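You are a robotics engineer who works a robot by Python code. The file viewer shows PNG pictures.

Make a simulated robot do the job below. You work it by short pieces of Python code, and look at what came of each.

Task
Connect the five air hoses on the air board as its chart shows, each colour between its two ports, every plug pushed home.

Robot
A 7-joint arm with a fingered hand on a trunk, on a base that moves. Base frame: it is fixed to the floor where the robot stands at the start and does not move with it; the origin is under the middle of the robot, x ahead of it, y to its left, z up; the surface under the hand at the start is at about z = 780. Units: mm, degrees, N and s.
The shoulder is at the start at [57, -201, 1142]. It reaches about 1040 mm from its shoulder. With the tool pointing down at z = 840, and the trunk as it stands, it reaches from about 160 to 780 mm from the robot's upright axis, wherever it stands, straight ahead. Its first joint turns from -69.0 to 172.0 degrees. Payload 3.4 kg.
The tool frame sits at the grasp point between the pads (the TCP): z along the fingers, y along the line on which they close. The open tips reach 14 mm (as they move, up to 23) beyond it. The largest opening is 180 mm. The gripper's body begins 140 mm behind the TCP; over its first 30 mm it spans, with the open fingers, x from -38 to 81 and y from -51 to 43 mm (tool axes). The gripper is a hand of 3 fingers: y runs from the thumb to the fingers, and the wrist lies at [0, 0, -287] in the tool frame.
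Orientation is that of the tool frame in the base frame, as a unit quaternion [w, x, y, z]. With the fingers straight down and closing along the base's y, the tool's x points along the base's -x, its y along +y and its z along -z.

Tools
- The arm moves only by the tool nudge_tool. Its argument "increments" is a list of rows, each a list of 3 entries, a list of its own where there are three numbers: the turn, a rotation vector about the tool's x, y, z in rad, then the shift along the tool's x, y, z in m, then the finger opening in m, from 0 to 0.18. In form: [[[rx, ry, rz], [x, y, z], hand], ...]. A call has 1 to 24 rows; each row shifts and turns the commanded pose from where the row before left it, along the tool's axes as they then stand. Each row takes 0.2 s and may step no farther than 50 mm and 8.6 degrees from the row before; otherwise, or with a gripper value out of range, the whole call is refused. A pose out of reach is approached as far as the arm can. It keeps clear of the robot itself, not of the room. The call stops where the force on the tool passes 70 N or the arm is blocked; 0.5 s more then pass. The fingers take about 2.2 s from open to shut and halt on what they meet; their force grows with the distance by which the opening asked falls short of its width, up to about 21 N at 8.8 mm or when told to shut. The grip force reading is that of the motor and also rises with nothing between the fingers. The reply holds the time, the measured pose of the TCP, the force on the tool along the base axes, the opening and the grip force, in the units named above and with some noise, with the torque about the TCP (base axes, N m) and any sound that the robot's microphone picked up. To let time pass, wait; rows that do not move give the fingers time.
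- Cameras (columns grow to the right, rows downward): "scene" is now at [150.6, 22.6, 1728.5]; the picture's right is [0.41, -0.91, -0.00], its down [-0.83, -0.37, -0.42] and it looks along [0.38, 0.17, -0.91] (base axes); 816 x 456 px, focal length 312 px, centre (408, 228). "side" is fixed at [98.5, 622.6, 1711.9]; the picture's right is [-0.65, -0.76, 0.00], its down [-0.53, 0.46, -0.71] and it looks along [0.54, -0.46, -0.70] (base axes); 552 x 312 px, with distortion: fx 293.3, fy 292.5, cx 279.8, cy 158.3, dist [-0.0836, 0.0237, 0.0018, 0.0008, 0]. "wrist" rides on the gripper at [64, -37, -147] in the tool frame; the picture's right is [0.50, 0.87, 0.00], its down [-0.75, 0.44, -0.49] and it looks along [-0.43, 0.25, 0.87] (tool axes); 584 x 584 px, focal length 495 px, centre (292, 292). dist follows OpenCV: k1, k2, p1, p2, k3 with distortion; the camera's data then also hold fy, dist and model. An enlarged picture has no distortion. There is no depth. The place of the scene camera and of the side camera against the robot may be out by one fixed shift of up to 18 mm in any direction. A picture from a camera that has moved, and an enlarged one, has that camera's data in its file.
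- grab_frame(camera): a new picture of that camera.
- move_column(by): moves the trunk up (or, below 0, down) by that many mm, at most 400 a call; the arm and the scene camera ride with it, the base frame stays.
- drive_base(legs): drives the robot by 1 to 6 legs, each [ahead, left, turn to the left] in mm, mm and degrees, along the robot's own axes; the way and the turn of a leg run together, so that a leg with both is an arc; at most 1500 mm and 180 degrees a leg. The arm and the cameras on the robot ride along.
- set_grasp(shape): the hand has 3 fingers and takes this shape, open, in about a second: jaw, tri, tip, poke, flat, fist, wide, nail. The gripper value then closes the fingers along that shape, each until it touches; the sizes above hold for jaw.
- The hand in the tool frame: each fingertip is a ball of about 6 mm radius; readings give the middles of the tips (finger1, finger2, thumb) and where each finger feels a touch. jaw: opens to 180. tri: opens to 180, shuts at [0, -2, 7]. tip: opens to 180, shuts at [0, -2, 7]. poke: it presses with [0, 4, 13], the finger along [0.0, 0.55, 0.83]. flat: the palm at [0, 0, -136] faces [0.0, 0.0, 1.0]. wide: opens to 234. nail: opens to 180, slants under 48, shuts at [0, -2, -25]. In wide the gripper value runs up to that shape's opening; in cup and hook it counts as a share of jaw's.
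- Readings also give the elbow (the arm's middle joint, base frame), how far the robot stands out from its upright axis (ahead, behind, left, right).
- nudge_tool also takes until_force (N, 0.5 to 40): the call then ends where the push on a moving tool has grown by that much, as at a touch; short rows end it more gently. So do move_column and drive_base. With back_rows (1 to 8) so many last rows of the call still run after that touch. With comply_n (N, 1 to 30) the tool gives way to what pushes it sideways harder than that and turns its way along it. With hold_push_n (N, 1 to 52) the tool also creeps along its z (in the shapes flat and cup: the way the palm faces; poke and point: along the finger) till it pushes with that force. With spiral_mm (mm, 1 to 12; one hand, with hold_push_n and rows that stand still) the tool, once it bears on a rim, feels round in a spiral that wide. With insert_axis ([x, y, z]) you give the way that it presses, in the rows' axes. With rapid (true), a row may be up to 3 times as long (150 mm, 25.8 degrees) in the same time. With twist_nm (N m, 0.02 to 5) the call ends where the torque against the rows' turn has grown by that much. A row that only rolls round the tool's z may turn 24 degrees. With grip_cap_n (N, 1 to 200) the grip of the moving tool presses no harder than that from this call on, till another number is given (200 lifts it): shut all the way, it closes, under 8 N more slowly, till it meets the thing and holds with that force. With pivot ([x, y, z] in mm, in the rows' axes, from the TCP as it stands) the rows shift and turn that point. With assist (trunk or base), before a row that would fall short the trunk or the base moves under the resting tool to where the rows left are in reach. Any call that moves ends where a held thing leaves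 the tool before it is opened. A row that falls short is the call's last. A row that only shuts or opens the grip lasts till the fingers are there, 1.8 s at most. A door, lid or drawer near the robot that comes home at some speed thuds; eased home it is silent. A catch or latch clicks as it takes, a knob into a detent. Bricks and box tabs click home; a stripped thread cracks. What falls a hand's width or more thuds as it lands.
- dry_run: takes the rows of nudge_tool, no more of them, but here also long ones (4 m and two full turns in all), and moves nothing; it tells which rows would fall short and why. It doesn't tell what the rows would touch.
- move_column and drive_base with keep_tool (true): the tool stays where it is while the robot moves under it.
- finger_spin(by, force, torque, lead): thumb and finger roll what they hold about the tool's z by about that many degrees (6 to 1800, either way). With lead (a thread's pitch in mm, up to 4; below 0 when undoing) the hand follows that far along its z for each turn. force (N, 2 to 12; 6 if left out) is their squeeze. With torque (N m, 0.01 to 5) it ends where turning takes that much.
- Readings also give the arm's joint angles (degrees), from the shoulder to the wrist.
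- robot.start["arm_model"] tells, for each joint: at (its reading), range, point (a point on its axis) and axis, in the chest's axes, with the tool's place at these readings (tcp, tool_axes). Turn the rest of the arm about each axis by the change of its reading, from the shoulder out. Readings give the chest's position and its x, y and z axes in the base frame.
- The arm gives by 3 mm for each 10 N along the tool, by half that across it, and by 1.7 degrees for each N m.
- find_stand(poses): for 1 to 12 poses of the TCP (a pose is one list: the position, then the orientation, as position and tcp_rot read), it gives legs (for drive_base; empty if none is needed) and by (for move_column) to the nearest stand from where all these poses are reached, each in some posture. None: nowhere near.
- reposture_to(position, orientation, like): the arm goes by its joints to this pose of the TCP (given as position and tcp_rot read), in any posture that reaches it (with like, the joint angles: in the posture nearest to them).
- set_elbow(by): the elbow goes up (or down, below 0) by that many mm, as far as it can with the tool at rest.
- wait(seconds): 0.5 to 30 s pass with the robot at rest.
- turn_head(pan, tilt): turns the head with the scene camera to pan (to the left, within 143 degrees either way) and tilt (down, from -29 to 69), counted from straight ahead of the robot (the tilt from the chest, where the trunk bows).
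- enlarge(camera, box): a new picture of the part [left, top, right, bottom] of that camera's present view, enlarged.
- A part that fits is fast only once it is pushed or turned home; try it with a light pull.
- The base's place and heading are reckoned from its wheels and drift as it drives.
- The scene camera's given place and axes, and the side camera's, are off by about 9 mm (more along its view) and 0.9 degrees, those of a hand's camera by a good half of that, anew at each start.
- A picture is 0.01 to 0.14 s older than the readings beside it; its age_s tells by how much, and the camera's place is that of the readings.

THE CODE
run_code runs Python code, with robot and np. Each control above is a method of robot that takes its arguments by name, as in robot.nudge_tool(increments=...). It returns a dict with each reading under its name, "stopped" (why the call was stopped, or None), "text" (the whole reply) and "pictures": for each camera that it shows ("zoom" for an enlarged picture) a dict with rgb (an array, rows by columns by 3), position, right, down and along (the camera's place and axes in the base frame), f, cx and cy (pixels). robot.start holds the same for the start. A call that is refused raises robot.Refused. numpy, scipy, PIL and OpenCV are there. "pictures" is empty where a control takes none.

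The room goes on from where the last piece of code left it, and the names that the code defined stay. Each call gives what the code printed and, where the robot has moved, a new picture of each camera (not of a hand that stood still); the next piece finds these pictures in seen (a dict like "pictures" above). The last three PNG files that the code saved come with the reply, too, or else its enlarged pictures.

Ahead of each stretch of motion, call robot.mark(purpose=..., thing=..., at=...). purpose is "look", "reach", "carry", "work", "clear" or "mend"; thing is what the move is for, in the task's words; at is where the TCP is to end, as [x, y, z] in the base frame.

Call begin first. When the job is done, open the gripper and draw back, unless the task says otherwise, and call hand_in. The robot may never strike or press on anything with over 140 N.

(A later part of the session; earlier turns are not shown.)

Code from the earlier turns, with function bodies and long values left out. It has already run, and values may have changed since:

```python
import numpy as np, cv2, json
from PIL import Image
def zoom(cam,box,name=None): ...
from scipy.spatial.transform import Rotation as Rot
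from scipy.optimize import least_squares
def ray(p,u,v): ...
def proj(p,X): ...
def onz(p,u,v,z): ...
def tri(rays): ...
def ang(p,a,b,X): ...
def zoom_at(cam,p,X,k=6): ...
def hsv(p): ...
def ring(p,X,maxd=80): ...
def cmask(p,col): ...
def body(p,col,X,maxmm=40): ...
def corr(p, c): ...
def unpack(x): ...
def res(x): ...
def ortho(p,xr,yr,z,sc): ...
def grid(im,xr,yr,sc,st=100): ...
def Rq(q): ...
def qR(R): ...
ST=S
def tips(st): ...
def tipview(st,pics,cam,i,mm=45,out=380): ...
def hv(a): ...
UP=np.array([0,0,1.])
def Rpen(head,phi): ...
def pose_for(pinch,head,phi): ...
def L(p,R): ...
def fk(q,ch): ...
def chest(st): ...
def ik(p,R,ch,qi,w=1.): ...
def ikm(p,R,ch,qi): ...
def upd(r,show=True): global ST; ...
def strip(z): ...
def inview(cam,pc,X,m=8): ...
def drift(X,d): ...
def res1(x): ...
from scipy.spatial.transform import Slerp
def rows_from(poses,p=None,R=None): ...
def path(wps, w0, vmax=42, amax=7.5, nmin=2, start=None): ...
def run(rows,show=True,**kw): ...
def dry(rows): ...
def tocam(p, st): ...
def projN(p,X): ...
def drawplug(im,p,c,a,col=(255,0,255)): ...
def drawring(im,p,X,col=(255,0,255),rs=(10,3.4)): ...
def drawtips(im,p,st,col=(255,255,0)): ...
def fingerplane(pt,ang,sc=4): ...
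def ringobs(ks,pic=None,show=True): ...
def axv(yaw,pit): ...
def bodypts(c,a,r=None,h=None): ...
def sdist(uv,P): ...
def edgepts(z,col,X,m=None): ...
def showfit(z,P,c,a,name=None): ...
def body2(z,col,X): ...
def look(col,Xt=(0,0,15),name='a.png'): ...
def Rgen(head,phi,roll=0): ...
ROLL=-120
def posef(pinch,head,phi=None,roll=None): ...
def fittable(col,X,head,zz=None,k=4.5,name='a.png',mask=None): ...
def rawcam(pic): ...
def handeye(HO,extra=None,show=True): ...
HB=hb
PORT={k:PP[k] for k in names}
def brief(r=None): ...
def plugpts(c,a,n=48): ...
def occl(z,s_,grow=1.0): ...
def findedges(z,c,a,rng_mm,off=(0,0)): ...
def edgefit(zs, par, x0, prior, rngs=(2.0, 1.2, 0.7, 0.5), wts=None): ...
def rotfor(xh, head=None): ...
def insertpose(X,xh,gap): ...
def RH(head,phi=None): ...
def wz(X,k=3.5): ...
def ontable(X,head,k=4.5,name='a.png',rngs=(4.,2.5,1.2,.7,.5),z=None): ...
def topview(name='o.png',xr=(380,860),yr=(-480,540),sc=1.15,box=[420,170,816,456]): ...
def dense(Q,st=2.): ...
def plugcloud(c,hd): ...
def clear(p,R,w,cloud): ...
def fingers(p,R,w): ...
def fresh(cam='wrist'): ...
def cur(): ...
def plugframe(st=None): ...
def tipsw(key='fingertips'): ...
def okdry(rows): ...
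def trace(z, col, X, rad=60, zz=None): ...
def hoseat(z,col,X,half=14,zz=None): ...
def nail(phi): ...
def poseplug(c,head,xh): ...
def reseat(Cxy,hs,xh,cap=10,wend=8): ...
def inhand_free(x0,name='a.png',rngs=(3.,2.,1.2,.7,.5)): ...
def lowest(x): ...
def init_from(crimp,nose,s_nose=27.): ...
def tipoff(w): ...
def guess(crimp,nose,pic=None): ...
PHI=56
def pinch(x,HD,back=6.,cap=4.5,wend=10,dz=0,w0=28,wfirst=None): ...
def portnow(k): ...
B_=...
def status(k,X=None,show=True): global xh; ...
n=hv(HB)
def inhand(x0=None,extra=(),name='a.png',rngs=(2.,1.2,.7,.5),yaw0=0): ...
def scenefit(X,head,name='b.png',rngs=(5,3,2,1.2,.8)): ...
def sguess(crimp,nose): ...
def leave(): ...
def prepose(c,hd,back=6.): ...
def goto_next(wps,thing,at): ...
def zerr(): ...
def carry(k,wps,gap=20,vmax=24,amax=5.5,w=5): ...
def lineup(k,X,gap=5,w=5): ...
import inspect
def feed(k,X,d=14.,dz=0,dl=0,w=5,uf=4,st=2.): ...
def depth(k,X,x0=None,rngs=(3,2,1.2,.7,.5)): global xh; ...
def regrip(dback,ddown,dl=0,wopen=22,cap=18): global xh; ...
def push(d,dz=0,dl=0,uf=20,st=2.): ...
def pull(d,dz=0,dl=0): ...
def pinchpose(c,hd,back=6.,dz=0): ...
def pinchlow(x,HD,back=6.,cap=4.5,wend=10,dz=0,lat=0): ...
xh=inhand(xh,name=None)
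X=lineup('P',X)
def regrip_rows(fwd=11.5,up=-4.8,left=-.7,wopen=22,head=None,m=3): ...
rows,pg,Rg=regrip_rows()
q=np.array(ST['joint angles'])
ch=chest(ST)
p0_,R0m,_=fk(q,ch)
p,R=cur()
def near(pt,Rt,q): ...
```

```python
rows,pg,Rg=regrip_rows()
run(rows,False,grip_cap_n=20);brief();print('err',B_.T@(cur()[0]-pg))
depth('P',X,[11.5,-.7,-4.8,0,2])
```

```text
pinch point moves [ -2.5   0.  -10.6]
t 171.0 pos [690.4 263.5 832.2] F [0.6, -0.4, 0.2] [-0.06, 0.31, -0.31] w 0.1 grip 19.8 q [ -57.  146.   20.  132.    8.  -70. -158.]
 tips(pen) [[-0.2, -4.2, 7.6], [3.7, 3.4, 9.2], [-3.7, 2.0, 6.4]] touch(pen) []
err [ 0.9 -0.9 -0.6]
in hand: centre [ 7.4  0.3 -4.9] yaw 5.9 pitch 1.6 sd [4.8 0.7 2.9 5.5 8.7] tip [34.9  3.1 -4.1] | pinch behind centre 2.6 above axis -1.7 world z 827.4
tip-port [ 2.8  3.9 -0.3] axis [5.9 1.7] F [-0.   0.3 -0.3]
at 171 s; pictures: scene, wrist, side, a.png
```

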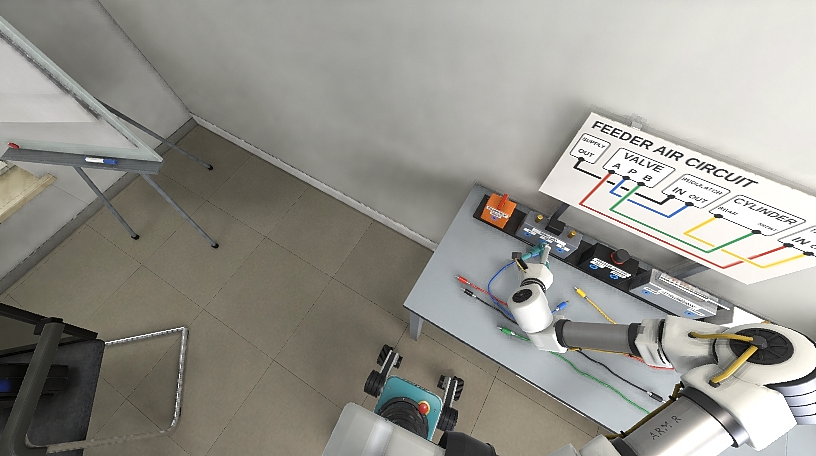

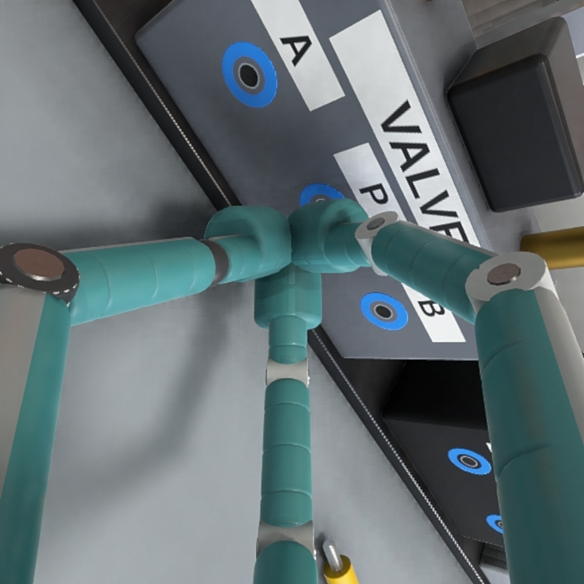

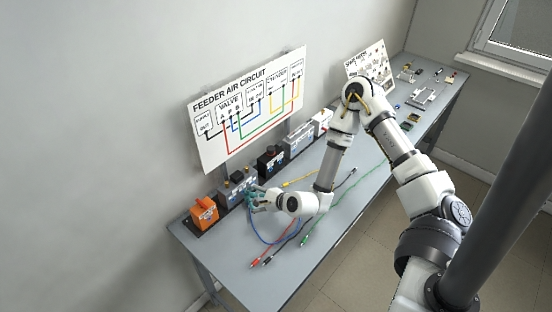

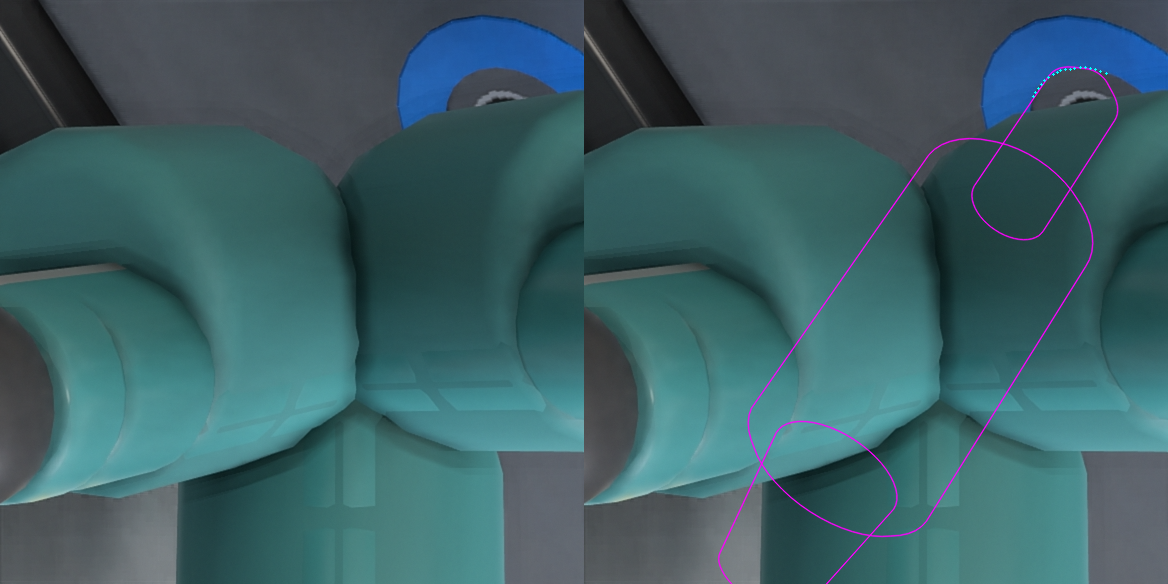

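```python
print(ST['text'])
Image.fromarray(zoom('side',[230,170,310,250])['rgb']).save('s.png')
Image.fromarray(zoom('scene',[470,230,590,330])['rgb']).save('c.png')
topview(xr=(420,800),yr=(-50,460),sc=2,box=[440,220,640,332])
```

```text
clock: 171.0
position: [690.4, 263.5, 832.2]
tcp_rot: [0.093, 0.836, 0.284, 0.46]
contact_force: [0.6, -0.4, 0.2]
mean force: [-0.06, 0.31, -0.31]
wrist_torque: [0.02, -0.02, -0.03]
grip_width: 0.1
grasp_force: 19.8
shape: jaw
fingertips: [[3.7, 1.9, 7.6], [-4.8, 1.5, 9.2], [0.1, -4.2, 6.4]]
joint angles: [-56.6, 146.2, 20.1, 131.7, 7.7, -70.2, -157.7]
elbow: [475.1, -13.2, 1257.3]
joints allow a turn about the tool's z of: [340.0, -10.0]
trunk travel left (down, up): [-250.0, 292.0]
robot x, y, heading: [21.6, 282.5, 15.0]
stands out: [658.0, 284.0, 251.0, 490.0]
chest position: [63.4, 290.4, 1141.9]
chest axes: [[0.9583, 0.2553, -0.1286], [-0.2569, 0.9664, 0.004], [0.1253, 0.0292, 0.9917]]
head pan, tilt: [23.9, 65.2]
at 171 s; pictures: s.png, c.png, o.png
```

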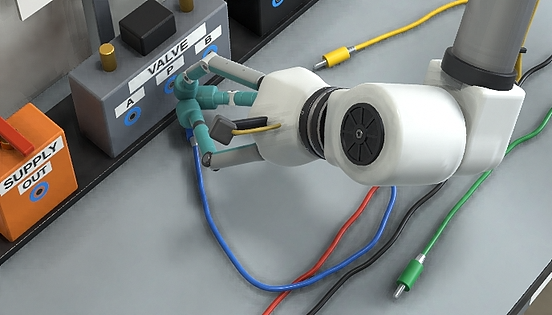

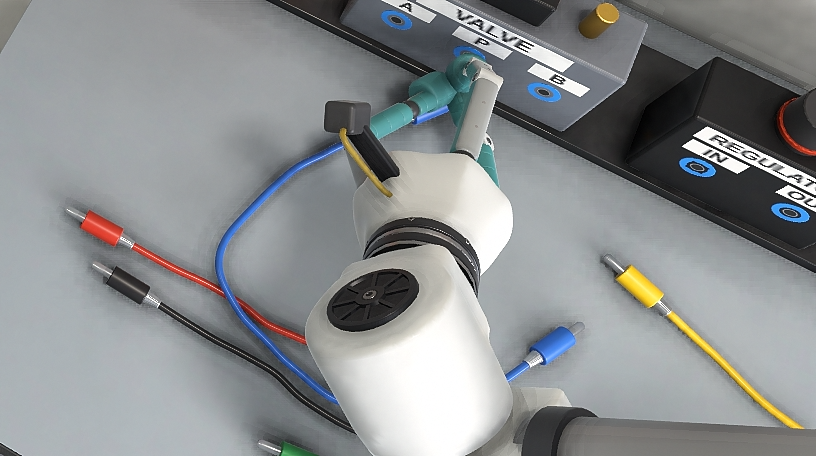

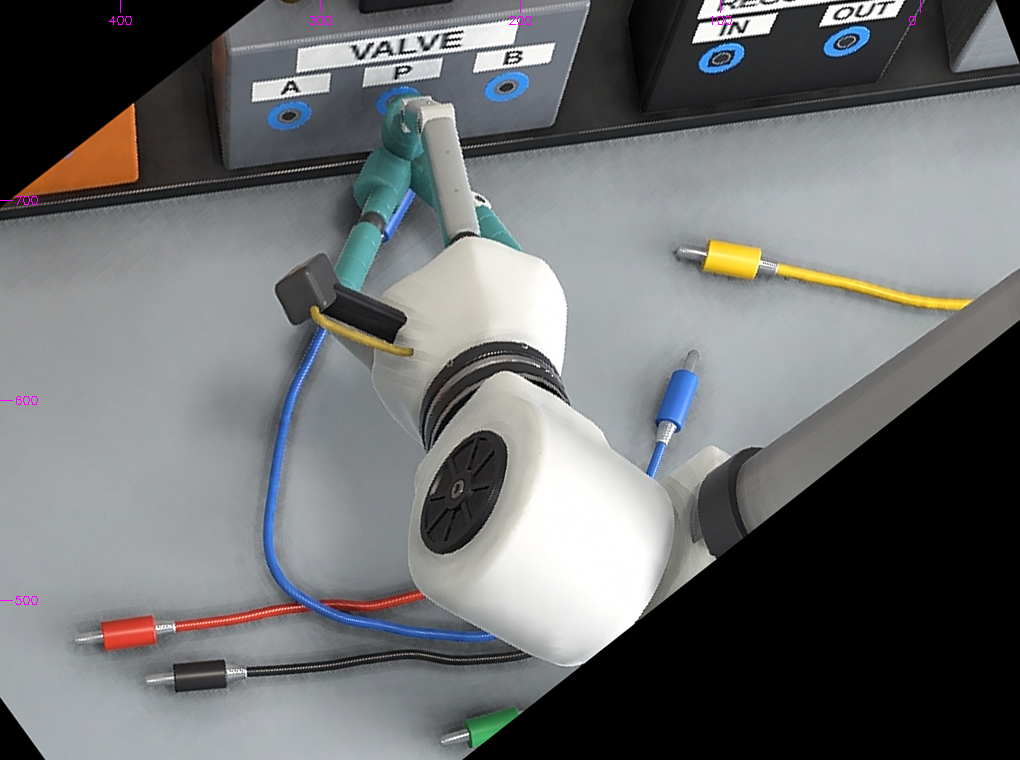

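```python
xs=scenefit(np.array([671.,93]),83)
pre,Rg=prepose(xs,xs[3]);print(pre)
p,R=cur()
wps=[(p-14*n+10*UP,R,14),(np.array([660.,215,862]),RH(30),28),(np.array([655.,115,855]),RH(68),28),(pre,Rg,28)]
rows=path(wps,2);print(len(rows),okdry(rows))
```

```text
on bench [669.5  95.5 786.   79.4] sd [0.2 0.2 0.4 0.4]
[665.3  73.2 820.9]
would fall short: row 9, 10, 11 (row 9: joint 7 at its end (1 is at the shoulder); short by 21.0 mm and 7.0 degrees; another posture of the arm reaches the last pose; with assist the robot looks for a place from which the rows are in reach)
fingertips at the last pose, as now bent (base frame): [[668.0, 83.0, 820.0], [671.0, 78.0, 814.0], [664.0, 78.0, 816.0]]
11 False
at 171 s; pictures: scene, wrist, side, b.png
```

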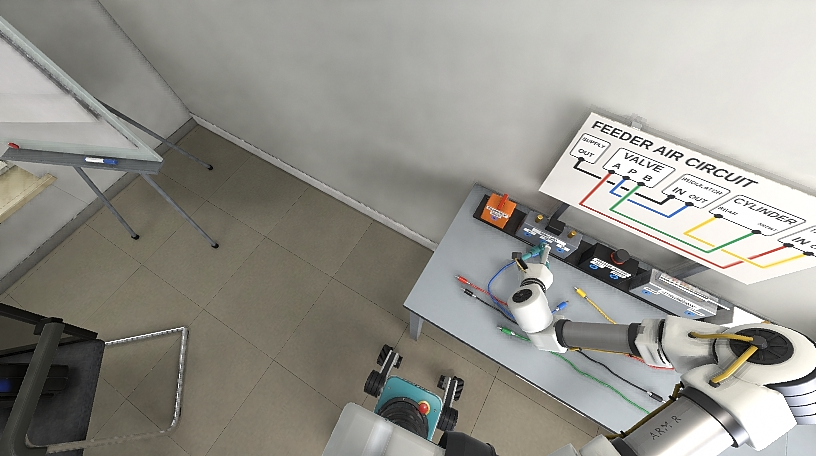

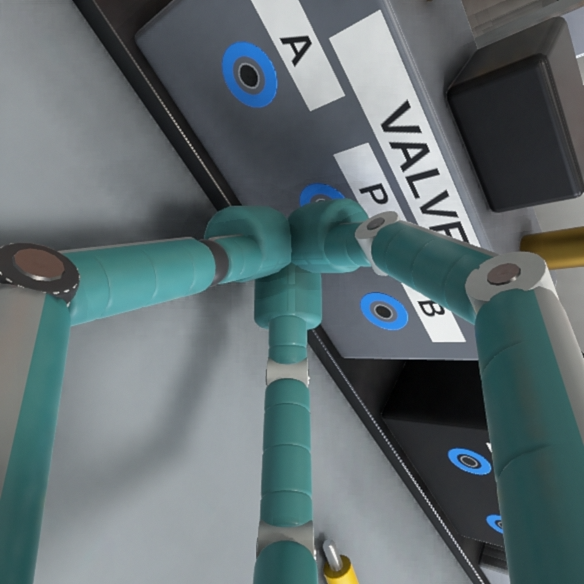

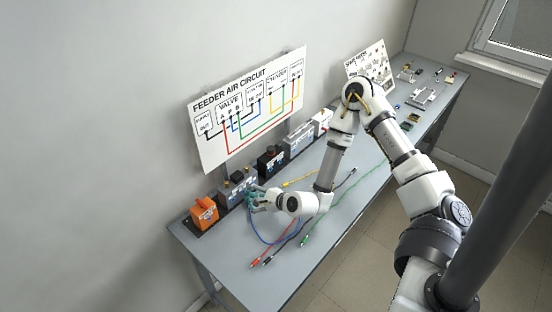

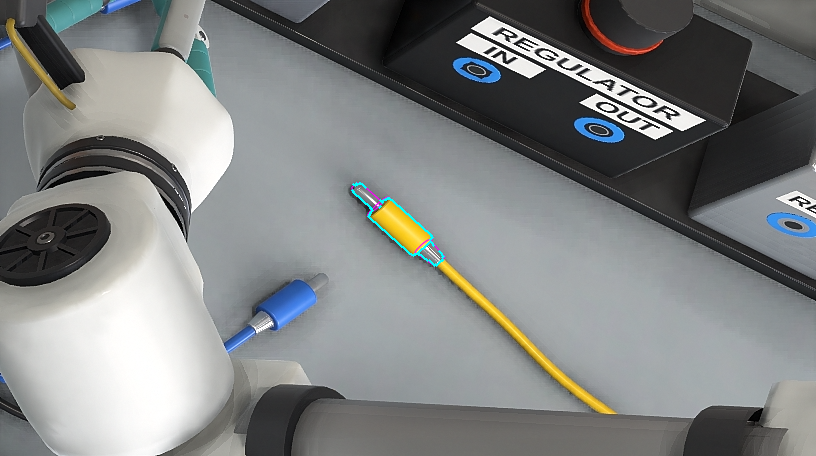

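```python
p,R=cur()
for ph,zz,xx in [(12,870,650),(22,890,650),(22,930,640),(30,900,640)]:
    wps=[(p-14*n+10*UP,R,14),(np.array([xx,225,zz]),RH(28,PHI+ph*.7),28),(np.array([xx,150,zz]),RH(62,PHI+ph),28),(np.array([658.,70,850]),RH(80,PHI+ph*.3),28),(pre,Rg,28)]
    rows=path(wps,2);print(ph,zz,len(rows),robot.dry_run(increments=rows)['text'][:160])
```

```text
12 870 12 every row is in reach
fingertips at the last pose, as now bent (base frame): [[668.0, 82.0, 820.0], [671.0, 78.0, 814.0], [664.0, 78.0, 816.0]]
22 890 13 every row is in reach
fingertips at the last pose, as now bent (base frame): [[668.0, 83.0, 820.0], [671.0, 78.0, 814.0], [664.0, 78.0, 816.0]]
22 930 13 every row is in reach
fingertips at the last pose, as now bent (base frame): [[668.0, 83.0, 820.0], [671.0, 78.0, 814.0], [664.0, 78.0, 816.0]]
30 900 14 every row is in reach
fingertips at the last pose, as now bent (base frame): [[668.0, 83.0, 820.0], [671.0, 78.0, 814.0], [664.0, 78.0, 816.0]]
at 171 s; pictures: scene, wrist, side
```

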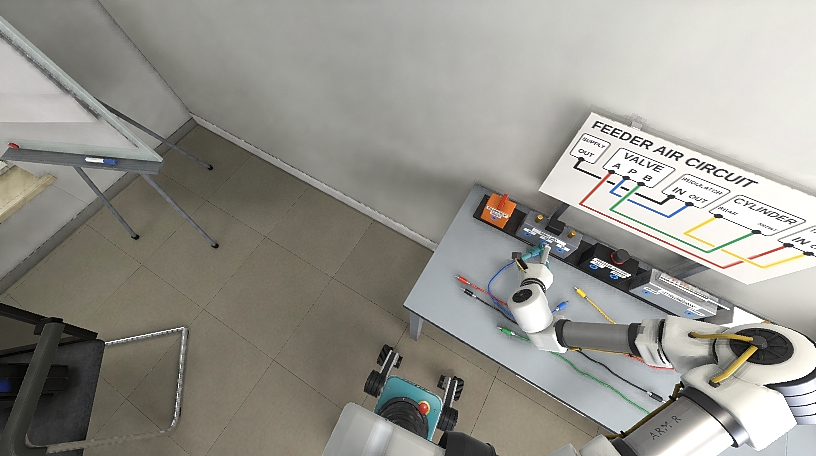

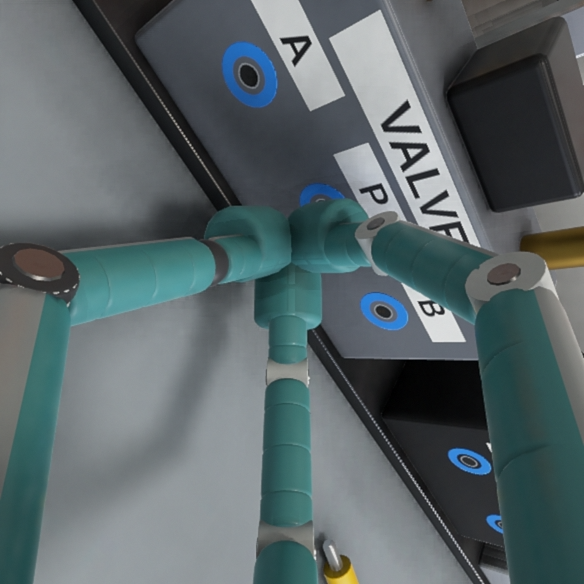

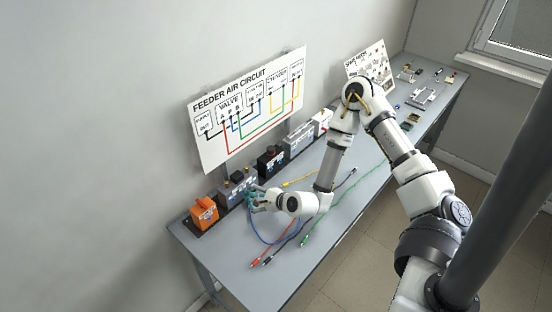

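```python
ph,zz,xx=16,880,650
wps=[(p-14*n+10*UP,R,14),(np.array([xx,225,zz]),RH(28,PHI+ph*.7),28),(np.array([xx,150,zz]),RH(62,PHI+ph),28),(np.array([658.,70,850]),RH(80,PHI+ph*.3),28),(pre,Rg,28)]
rows=path(wps,2)
if okdry(rows):
    robot.mark(purpose='reach',thing='yellow hose, loose plug',at=[668,88,796])
    run(rows,False);brief()
    xy=ontable(xs[:3],xs[3],rngs=(6,4,2.5,1.2,.7,.5))
```

```text
t 174.1 pos [665.7  73.6 819.6] F [0.8, 1.0, 0.7]  w 27.4 grip 0.0 q [ -45.  135.   -8.   81. -139.  -61.  -74.]
 tips(pen) [[0.2, -20.1, 7.2], [17.1, 9.8, 7.1], [-17.5, 8.8, 5.7]] touch(pen) []
on bench [670.6  97.2 785.5  78.9] sd [0.2 0.3 0.4 0.3]
at 174 s; pictures: scene, wrist, side, a.png
```

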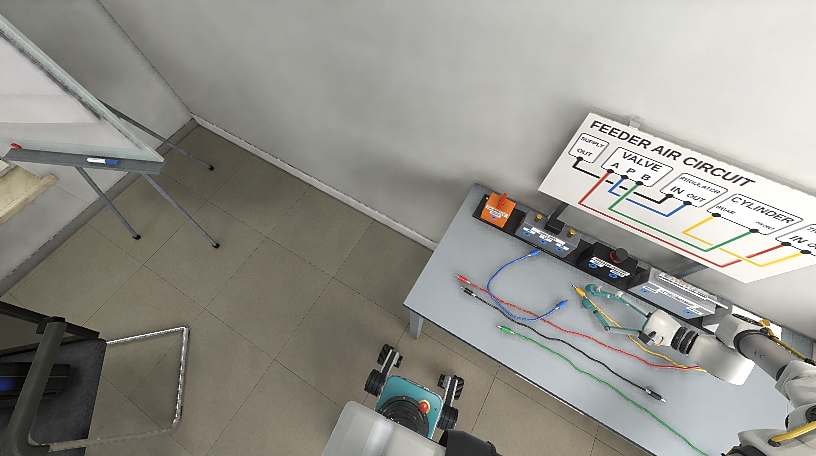

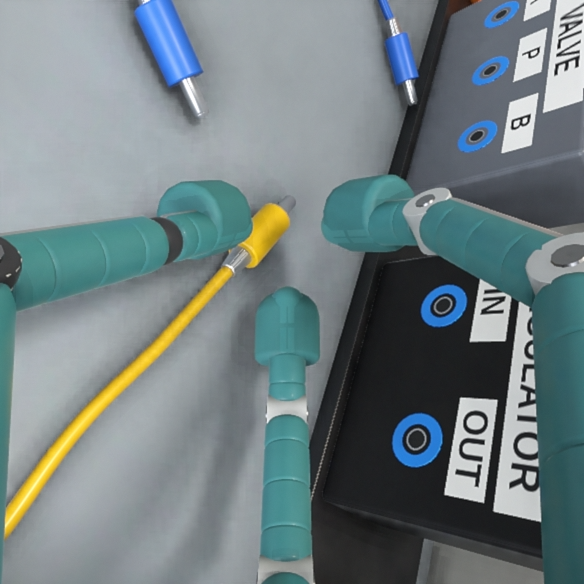

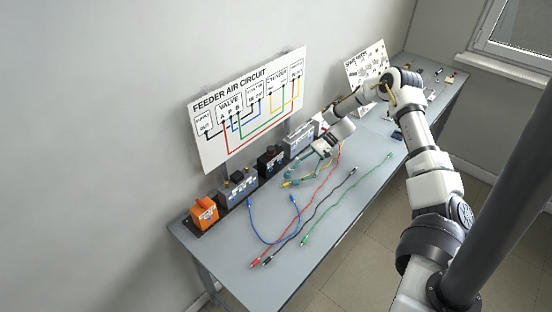

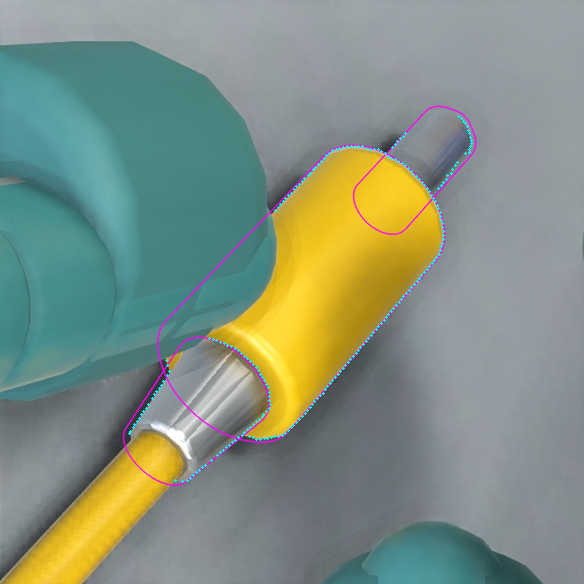

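```python
ze=zerr();print(ze)
ringobs(['RI','RO'],fresh())
pinch(xy,xy[3],back=6.5,dz=-1.1-ze)
xh=inhand(yaw0=0,rngs=(3,2,1.2,.7,.5))
```

```text
0.3142967687233522
RI left,up,radius [0.92, -1.33, 10.62] inl 1.00 D 229
RO left,up,radius [0.5, -1.1, 10.59] inl 1.00 D 208
t 176.0 pos [670.4  90.1 797.1] F [1.0, -0.3, -0.2] [0.02, -0.03, 0.3] w 16.3 grip 4.6 q [ -49.  136.   -6.   82. -136.  -58.  -76.]
 tips(pen) [[-0.1, -6.2, 3.6], [10.6, 5.1, 6.3], [-11.4, 5.6, 6.4]] touch(pen) [None, [7.7, 5.9, 7.1], [-6.8, 5.9, 7.5]]
aim [669.1  89.1 795.3] at [668.6  89.1 795.8] tips z [798.9 788.  787.5]
in hand: centre [  8.6  -0.4 -10.3] yaw 1.8 pitch -0.5 sd [1.1 0.5 1.2 0.5 1. ] tip [ 36.2   0.5 -10.5] | pinch behind centre 6.3 above axis 2.2 world z 785.5
at 176 s; pictures: scene, wrist, side, a.png
```

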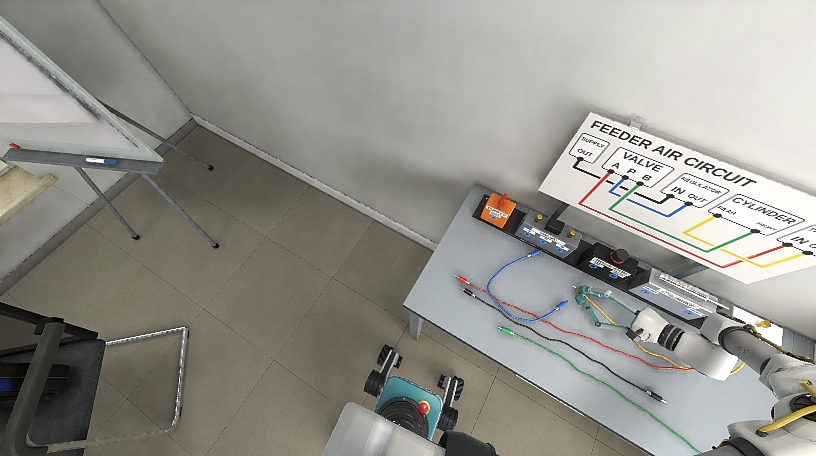

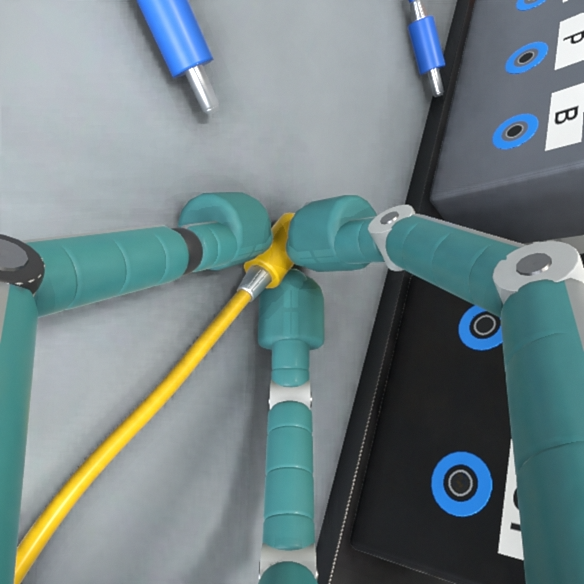

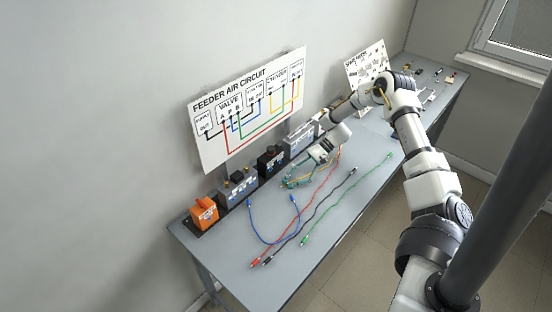

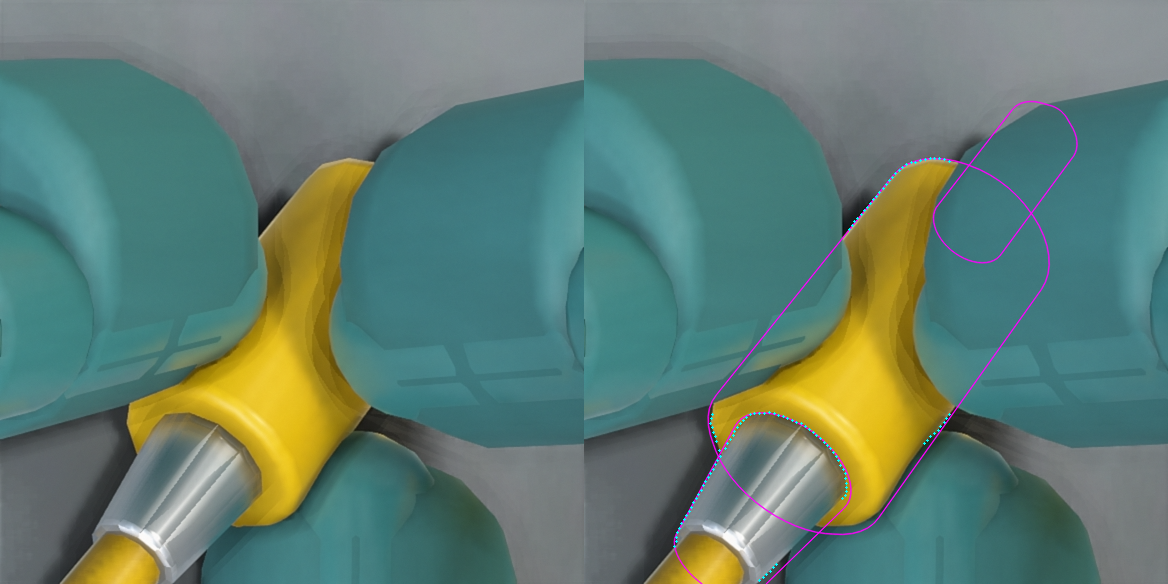

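```python
robot.mark(purpose='carry',thing='yellow hose, loose plug',at=[float(a) for a in insertpose(PORT['CR'],xh,20)[0]])
if carry('CR',[((668,60,838),64),((678,10,856),38),((694,-32,848),15)]):
    X=status('CR')
    topview(xr=(420,830),yr=(-400,460),sc=1.35)
```

```text
14
t 179.5 pos [711.1 -42.6 838. ] F [0.3, -0.5, 0.3]  w 14.5 grip 4.4 q [ -21.  124.  -31.  118.  -37.  -37. -139.]
 tips(pen) [[0.1, -6.1, 3.7], [11.2, 6.4, 5.8], [-11.0, 6.3, 7.6]] touch(pen) [None, [6.9, 6.4, 6.4], [-6.7, 7.3, 7.0]]
in hand: centre [ 10.9  -0.7 -11. ] yaw 2.0 pitch 11.6 sd [0.8 0.4 0.9 0.5 0.9] tip [37.9  0.2 -5.4] | pinch behind centre 8.3 above axis 3.6 world z 826.8
CR left,up,radius [-1.48, -1.0, 10.54] inl 0.94 D 207
tip-port(fwd,left,up) [-17.1   0.7   5.1] (seen) axis [ 0.4 11.8] F(fwd,left,up) [ 0.2 -0.5  0.3]
at 180 s; pictures: scene, wrist, side, a.png, o.png
```

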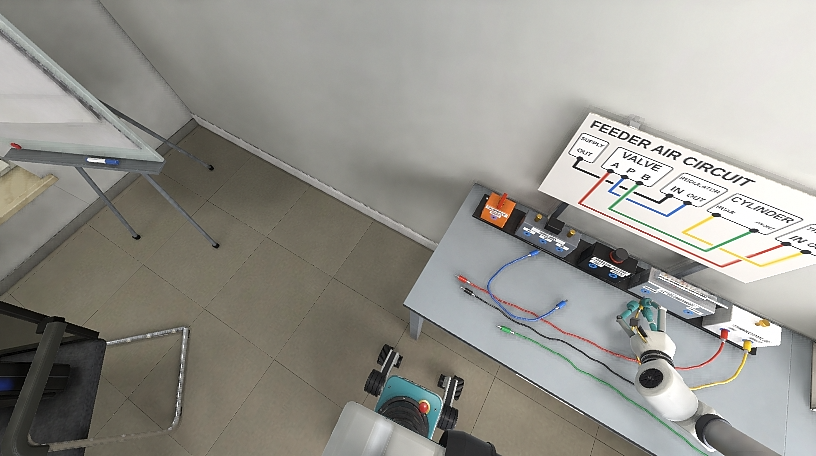

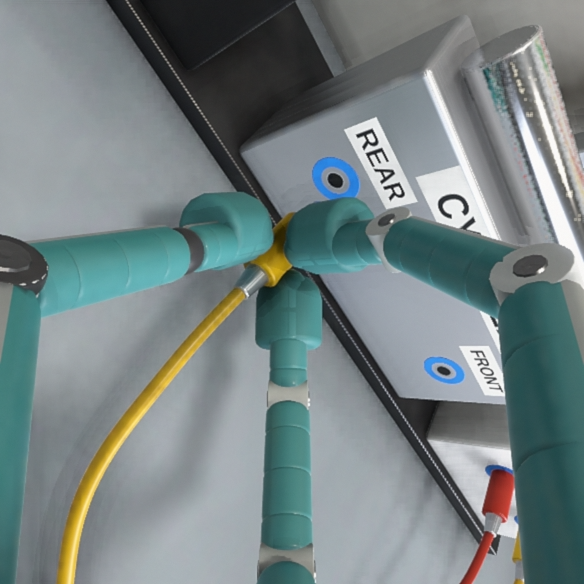

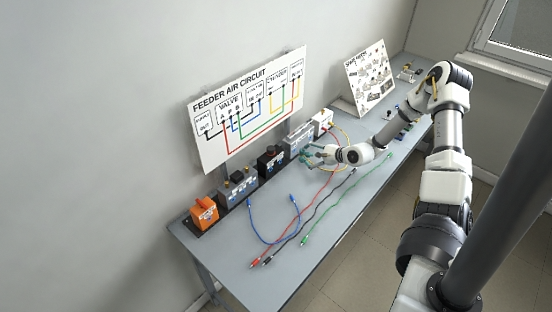

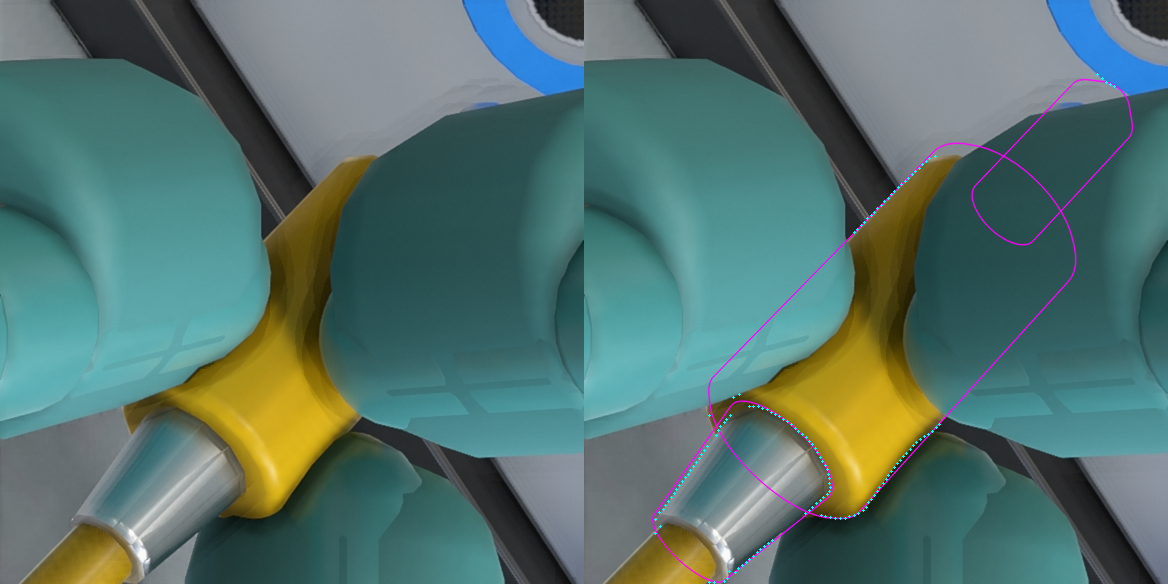

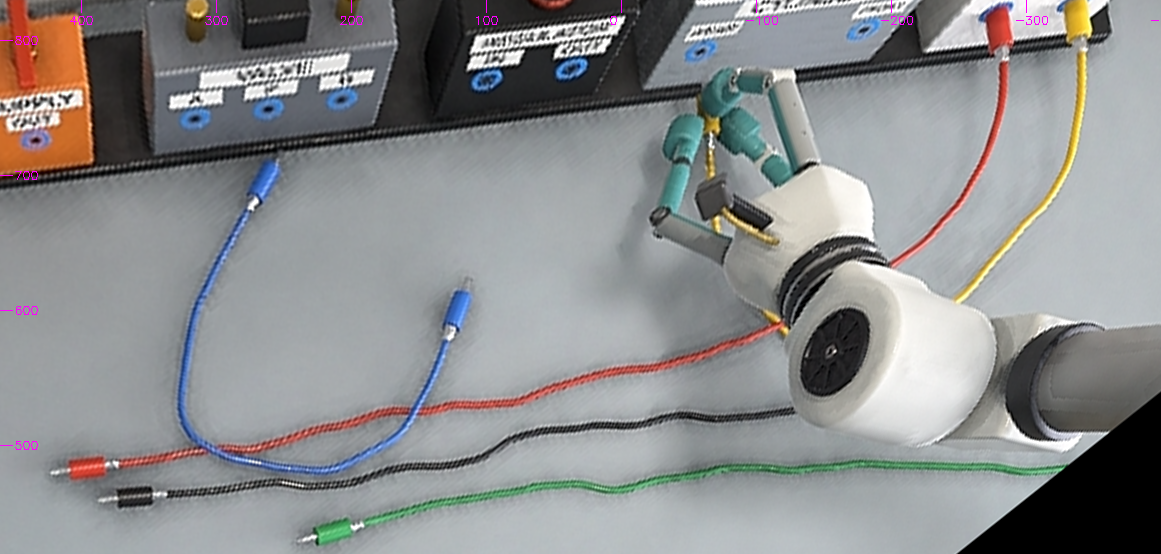

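```python
NOSTEM=[False]
exec(inspect.getsource(findedges).replace("        if not len(Q):continue\n","        if not len(Q) or (k=='stem' and NOSTEM[0]):continue\n"))
_inhand=inhand
def inhand(x0=None,extra=(),name='a.png',rngs=(2.,1.2,.7,.5),yaw0=0):
    NOSTEM[0]=True
    try:return _inhand(x0,extra,name,rngs,yaw0)
    finally:NOSTEM[0]=False
for x0 in ([9,-.6,-10.5,2,4],[9.5,-.6,-11,2,8],[8,-.6,-10,2,6]):
    xh=inhand(np.array(x0,float),rngs=(1.5,1.,.7,.5))
```

```text
in hand: centre [ 10.9  -0.8 -11.1] yaw 1.9 pitch 11.2 sd [0.8 0.5 1.2 0.9 1.9] tip [38.   0.1 -5.7] | pinch behind centre 8.3 above axis 3.7 world z 826.6
in hand: centre [ 11.1  -1.  -11.7] yaw 1.3 pitch 9.8 sd [0.8 0.5 1.1 0.8 1.8] tip [38.3 -0.4 -7. ] | pinch behind centre 8.5 above axis 4.1 world z 826.1
in hand: centre [ 10.9  -0.7 -11. ] yaw 2.0 pitch 11.6 sd [0.8 0.5 1.2 0.9 1.9] tip [37.9  0.2 -5.4] | pinch behind centre 8.3 above axis 3.6 world z 826.8
at 180 s; pictures: a.png
```

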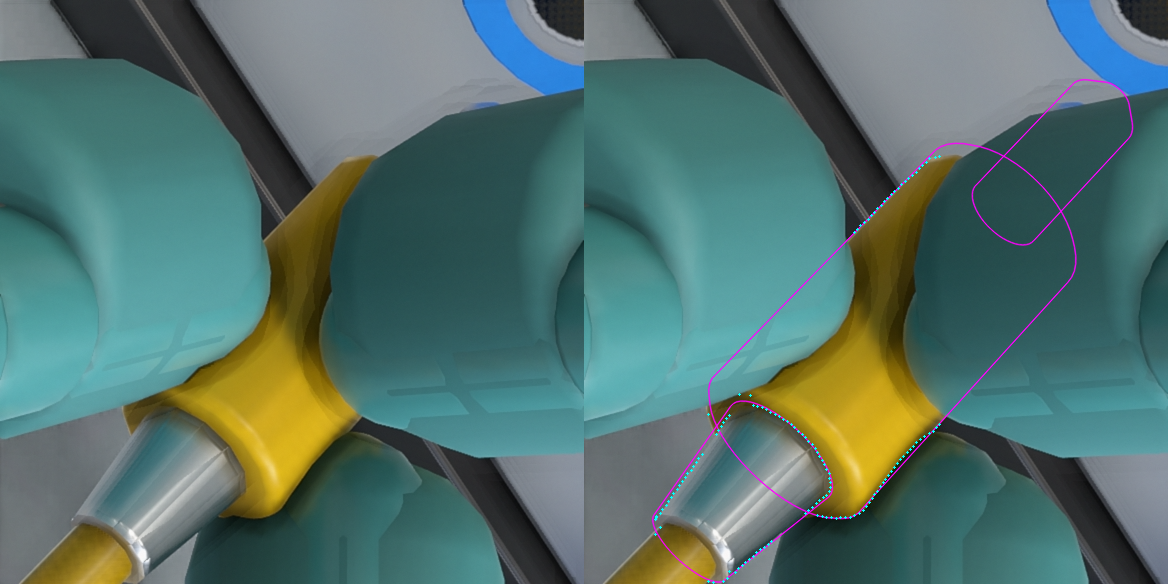

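```python
HUE={'yellow':(15,35),'red':(-8,8),'blue':(104,122),'green':(50,78)}
COL=['yellow']
_findedges=findedges
def nosepts(z):
    if 'nose' in z:return z['nose']
    h=hsv(z).astype(int);H=h[...,0].copy();c=COL[0]
    if c=='black':m=(h[...,2]<70)&(h[...,1]<90)
    else:
        if c=='red':H[H>90]-=180
        m=(H>=HUE[c][0])&(H<=HUE[c][1])&(h[...,1]>120)&(h[...,2]>30)
    m=cv2.morphologyEx(m.astype(np.uint8),cv2.MORPH_OPEN,np.ones((3,3)))
    nl,lab=cv2.connectedComponents(m);ids=lab[300:420,260:340];ids=ids[ids>0]
    if not len(ids):z['nose']=np.zeros((0,2));return z['nose']
    m=(lab==np.bincount(ids).argmax()).astype(np.uint8)
    teal=((h[...,0]>80)&(h[...,0]<100)&(h[...,1]>70)).astype(np.uint8);teal=cv2.dilate(cv2.morphologyEx(teal,cv2.MORPH_OPEN,np.ones((5,5))),np.ones((11,11)))
    P=max(cv2.findContours(m,cv2.RETR_EXTERNAL,cv2.CHAIN_APPROX_NONE)[0],key=len)[:,0]
    P=P[(teal[P[:,1],P[:,0]]==0)&(P[:,1]<280)]
    top=P[P[:,1]<P[:,1].min()+12] if len(P) else P
    z['nose']=np.vstack([P[::5],top[::2]])+[.2,.2];return z['nose']
def findedges(z,c,a,rng_mm,off=(0,0)):
    out,s_=_findedges(z,c,a,rng_mm,off)
    if NOSTEM[0] and COL[0]:
        P=nosepts(z)
        if len(P):out['body']=np.vstack([out.get('body',np.zeros((0,2))),P])
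    return out,s_
for x0 in ([9,-.6,-10.5,2,4],[9.5,-.6,-11,0,4],[8,-.6,-10,2,6]):
    xh=inhand(np.array(x0,float),rngs=(1.5,1.,.7,.5))
```

```text
in hand: centre [ 10.6  -1.2 -12. ] yaw -0.5 pitch 6.4 sd [1.  0.5 1.  0.6 1. ] tip [38.  -1.4 -9. ] | pinch behind centre 8.2 above axis 3.9 world z 825.7
in hand: centre [ 10.6  -1.2 -12.2] yaw -0.4 pitch 6.4 sd [0.9 0.5 1.  0.6 1. ] tip [38.1 -1.4 -9.1] | pinch behind centre 8.2 above axis 4.1 world z 825.6
in hand: centre [ 10.5  -1.1 -12. ] yaw -0.5 pitch 6.4 sd [1.  0.5 1.  0.6 1. ] tip [37.9 -1.4 -8.9] | pinch behind centre 8.1 above axis 3.8 world z 825.8
at 180 s; pictures: a.png
```

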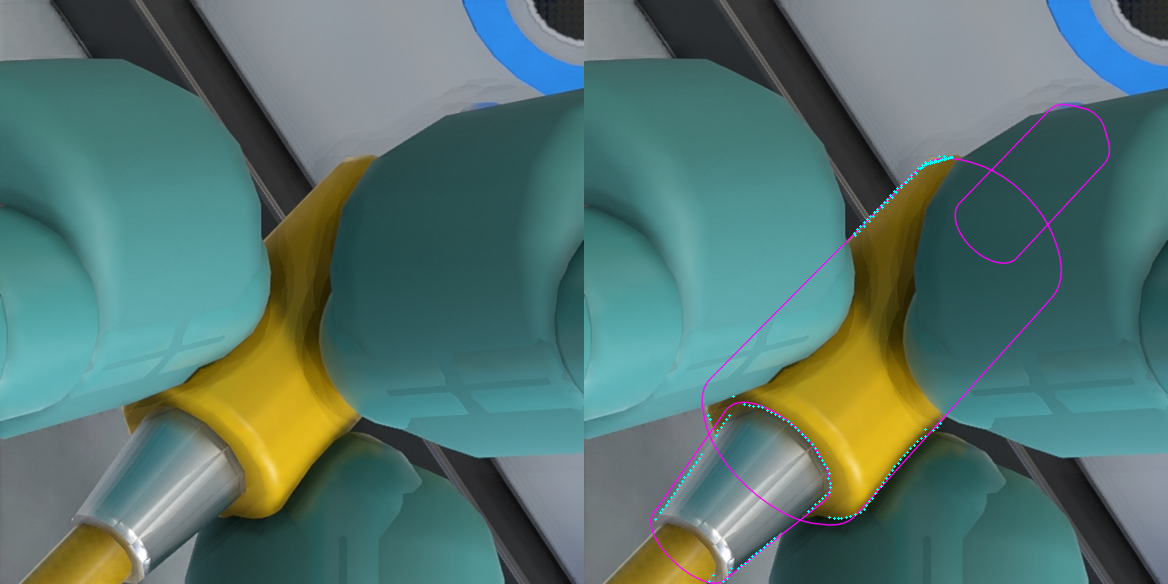

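```python
X=portnow('CR');print(X)
robot.mark(purpose='work',thing='yellow hose plug into CYLINDER REAR',at=[float(a) for a in insertpose(X,xh,-14)[0]])
X=lineup('CR',X)
```

```text
CR left,up,radius [-1.48, -1.0, 10.54] inl 0.94 D 207
[765.2 -37.6 827.3]
t 180.5 pos [723.1 -40.2 841.6] F [0.9, 0.0, -0.3]  w 14.5 grip 4.2 q [ -19.  127.  -29.  114.  -36.  -24. -137.]
 tips(pen) [[0.1, -6.1, 3.7], [11.2, 6.4, 5.8], [-10.5, 6.4, 7.7]] touch(pen) [None, [7.2, 6.0, 6.9], [-6.3, 7.1, 7.7]]
in hand: centre [ 11.5  -1.7 -12.9] yaw 0.2 pitch 8.1 sd [0.8 0.4 0.8 0.5 1. ] tip [38.8 -1.6 -9. ] | pinch behind centre 8.9 above axis 5.1 world z 826.1
CR left,up,radius [-0.89, -2.56, 10.64] inl 0.85 D 198
tip-port(fwd,left,up) [-3.7 -0.3  0.5] (seen) axis [0.6 1.9] F(fwd,left,up) [ 0.9 -0.1 -0.3]
at 180 s; pictures: scene, wrist, side, a.png
```

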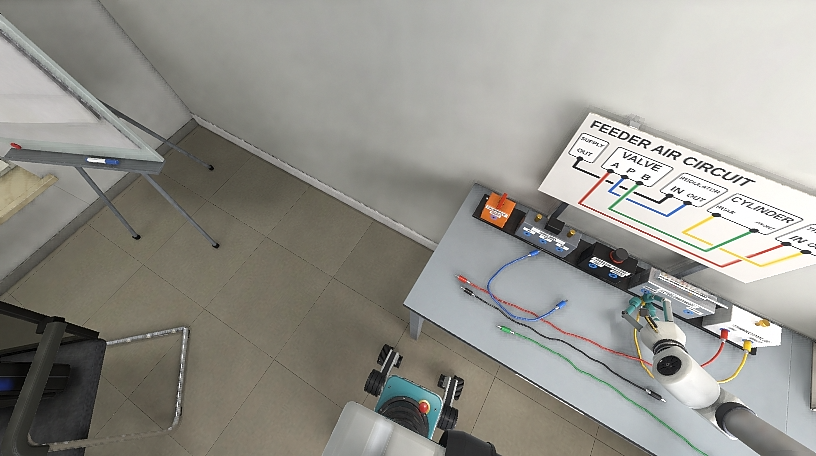

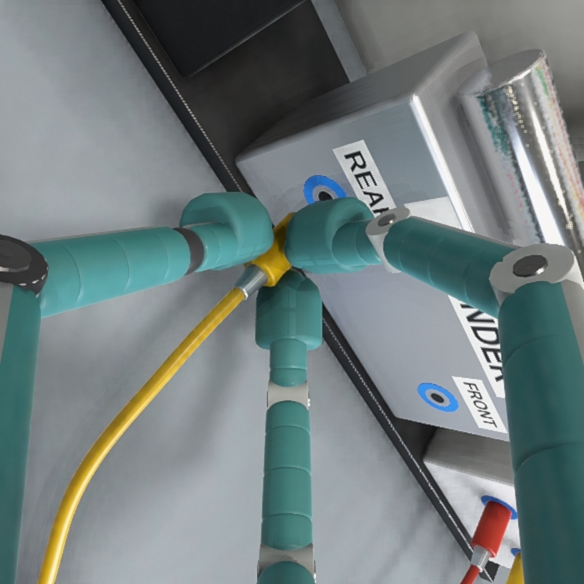

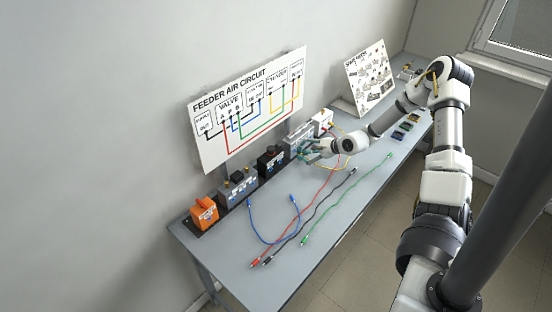

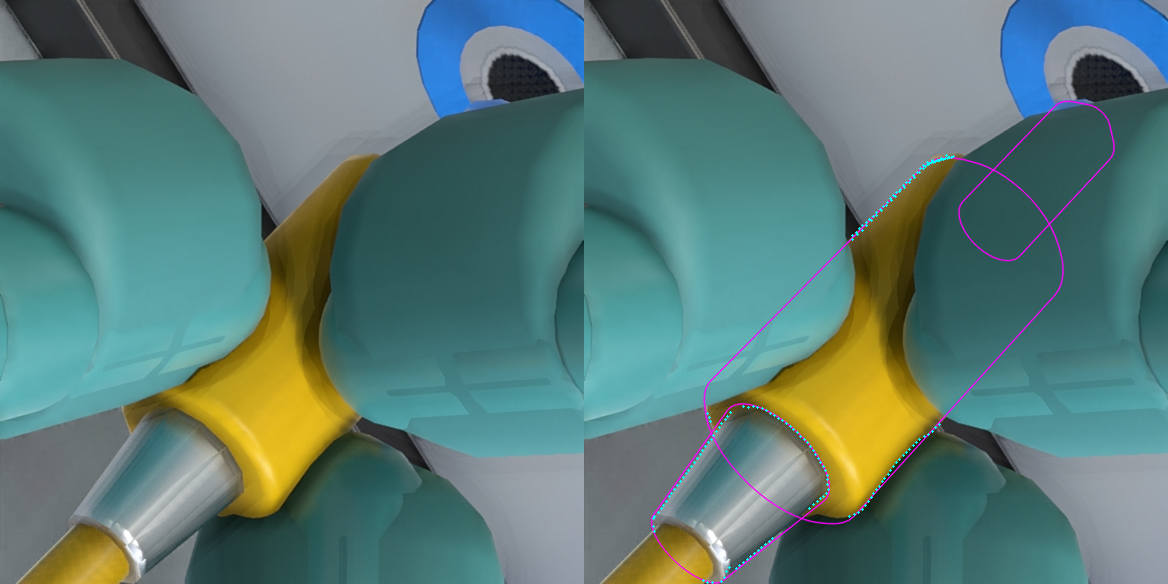

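```python
feed('CR',X,15.,dz=0,dl=.2,uf=6.5,st=1.9);depth('CR',X)
```

```text
t 182.7 pos [738.2 -40.2 841.2] F [-3.5, -0.1, 0.1]  w 15.7 grip 4.0 q [ -21.  127.  -26.  112.  -36.  -23. -137.]
 tips(pen) [[0.1, -6.1, 3.7], [10.4, 6.6, 6.1], [-10.6, 6.0, 5.9]] touch(pen) [None, [7.5, 7.4, 7.6], [-6.3, 7.1, 6.8]]
moved [13.6 -0.8  1.3]
in hand: centre [  7.5  -1.5 -14.2] yaw 0.7 pitch 9.2 sd [0.8 0.4 0.9 0.5 1. ] tip [34.7 -1.1 -9.8] | pinch behind centre 5.0 above axis 6.4 world z 826.5
tip-port [ 5.7 -0.6  1.4] axis [1.2 2.8] F [-3.5  0.4  0.1]
at 183 s; pictures: scene, wrist, side, a.png
```

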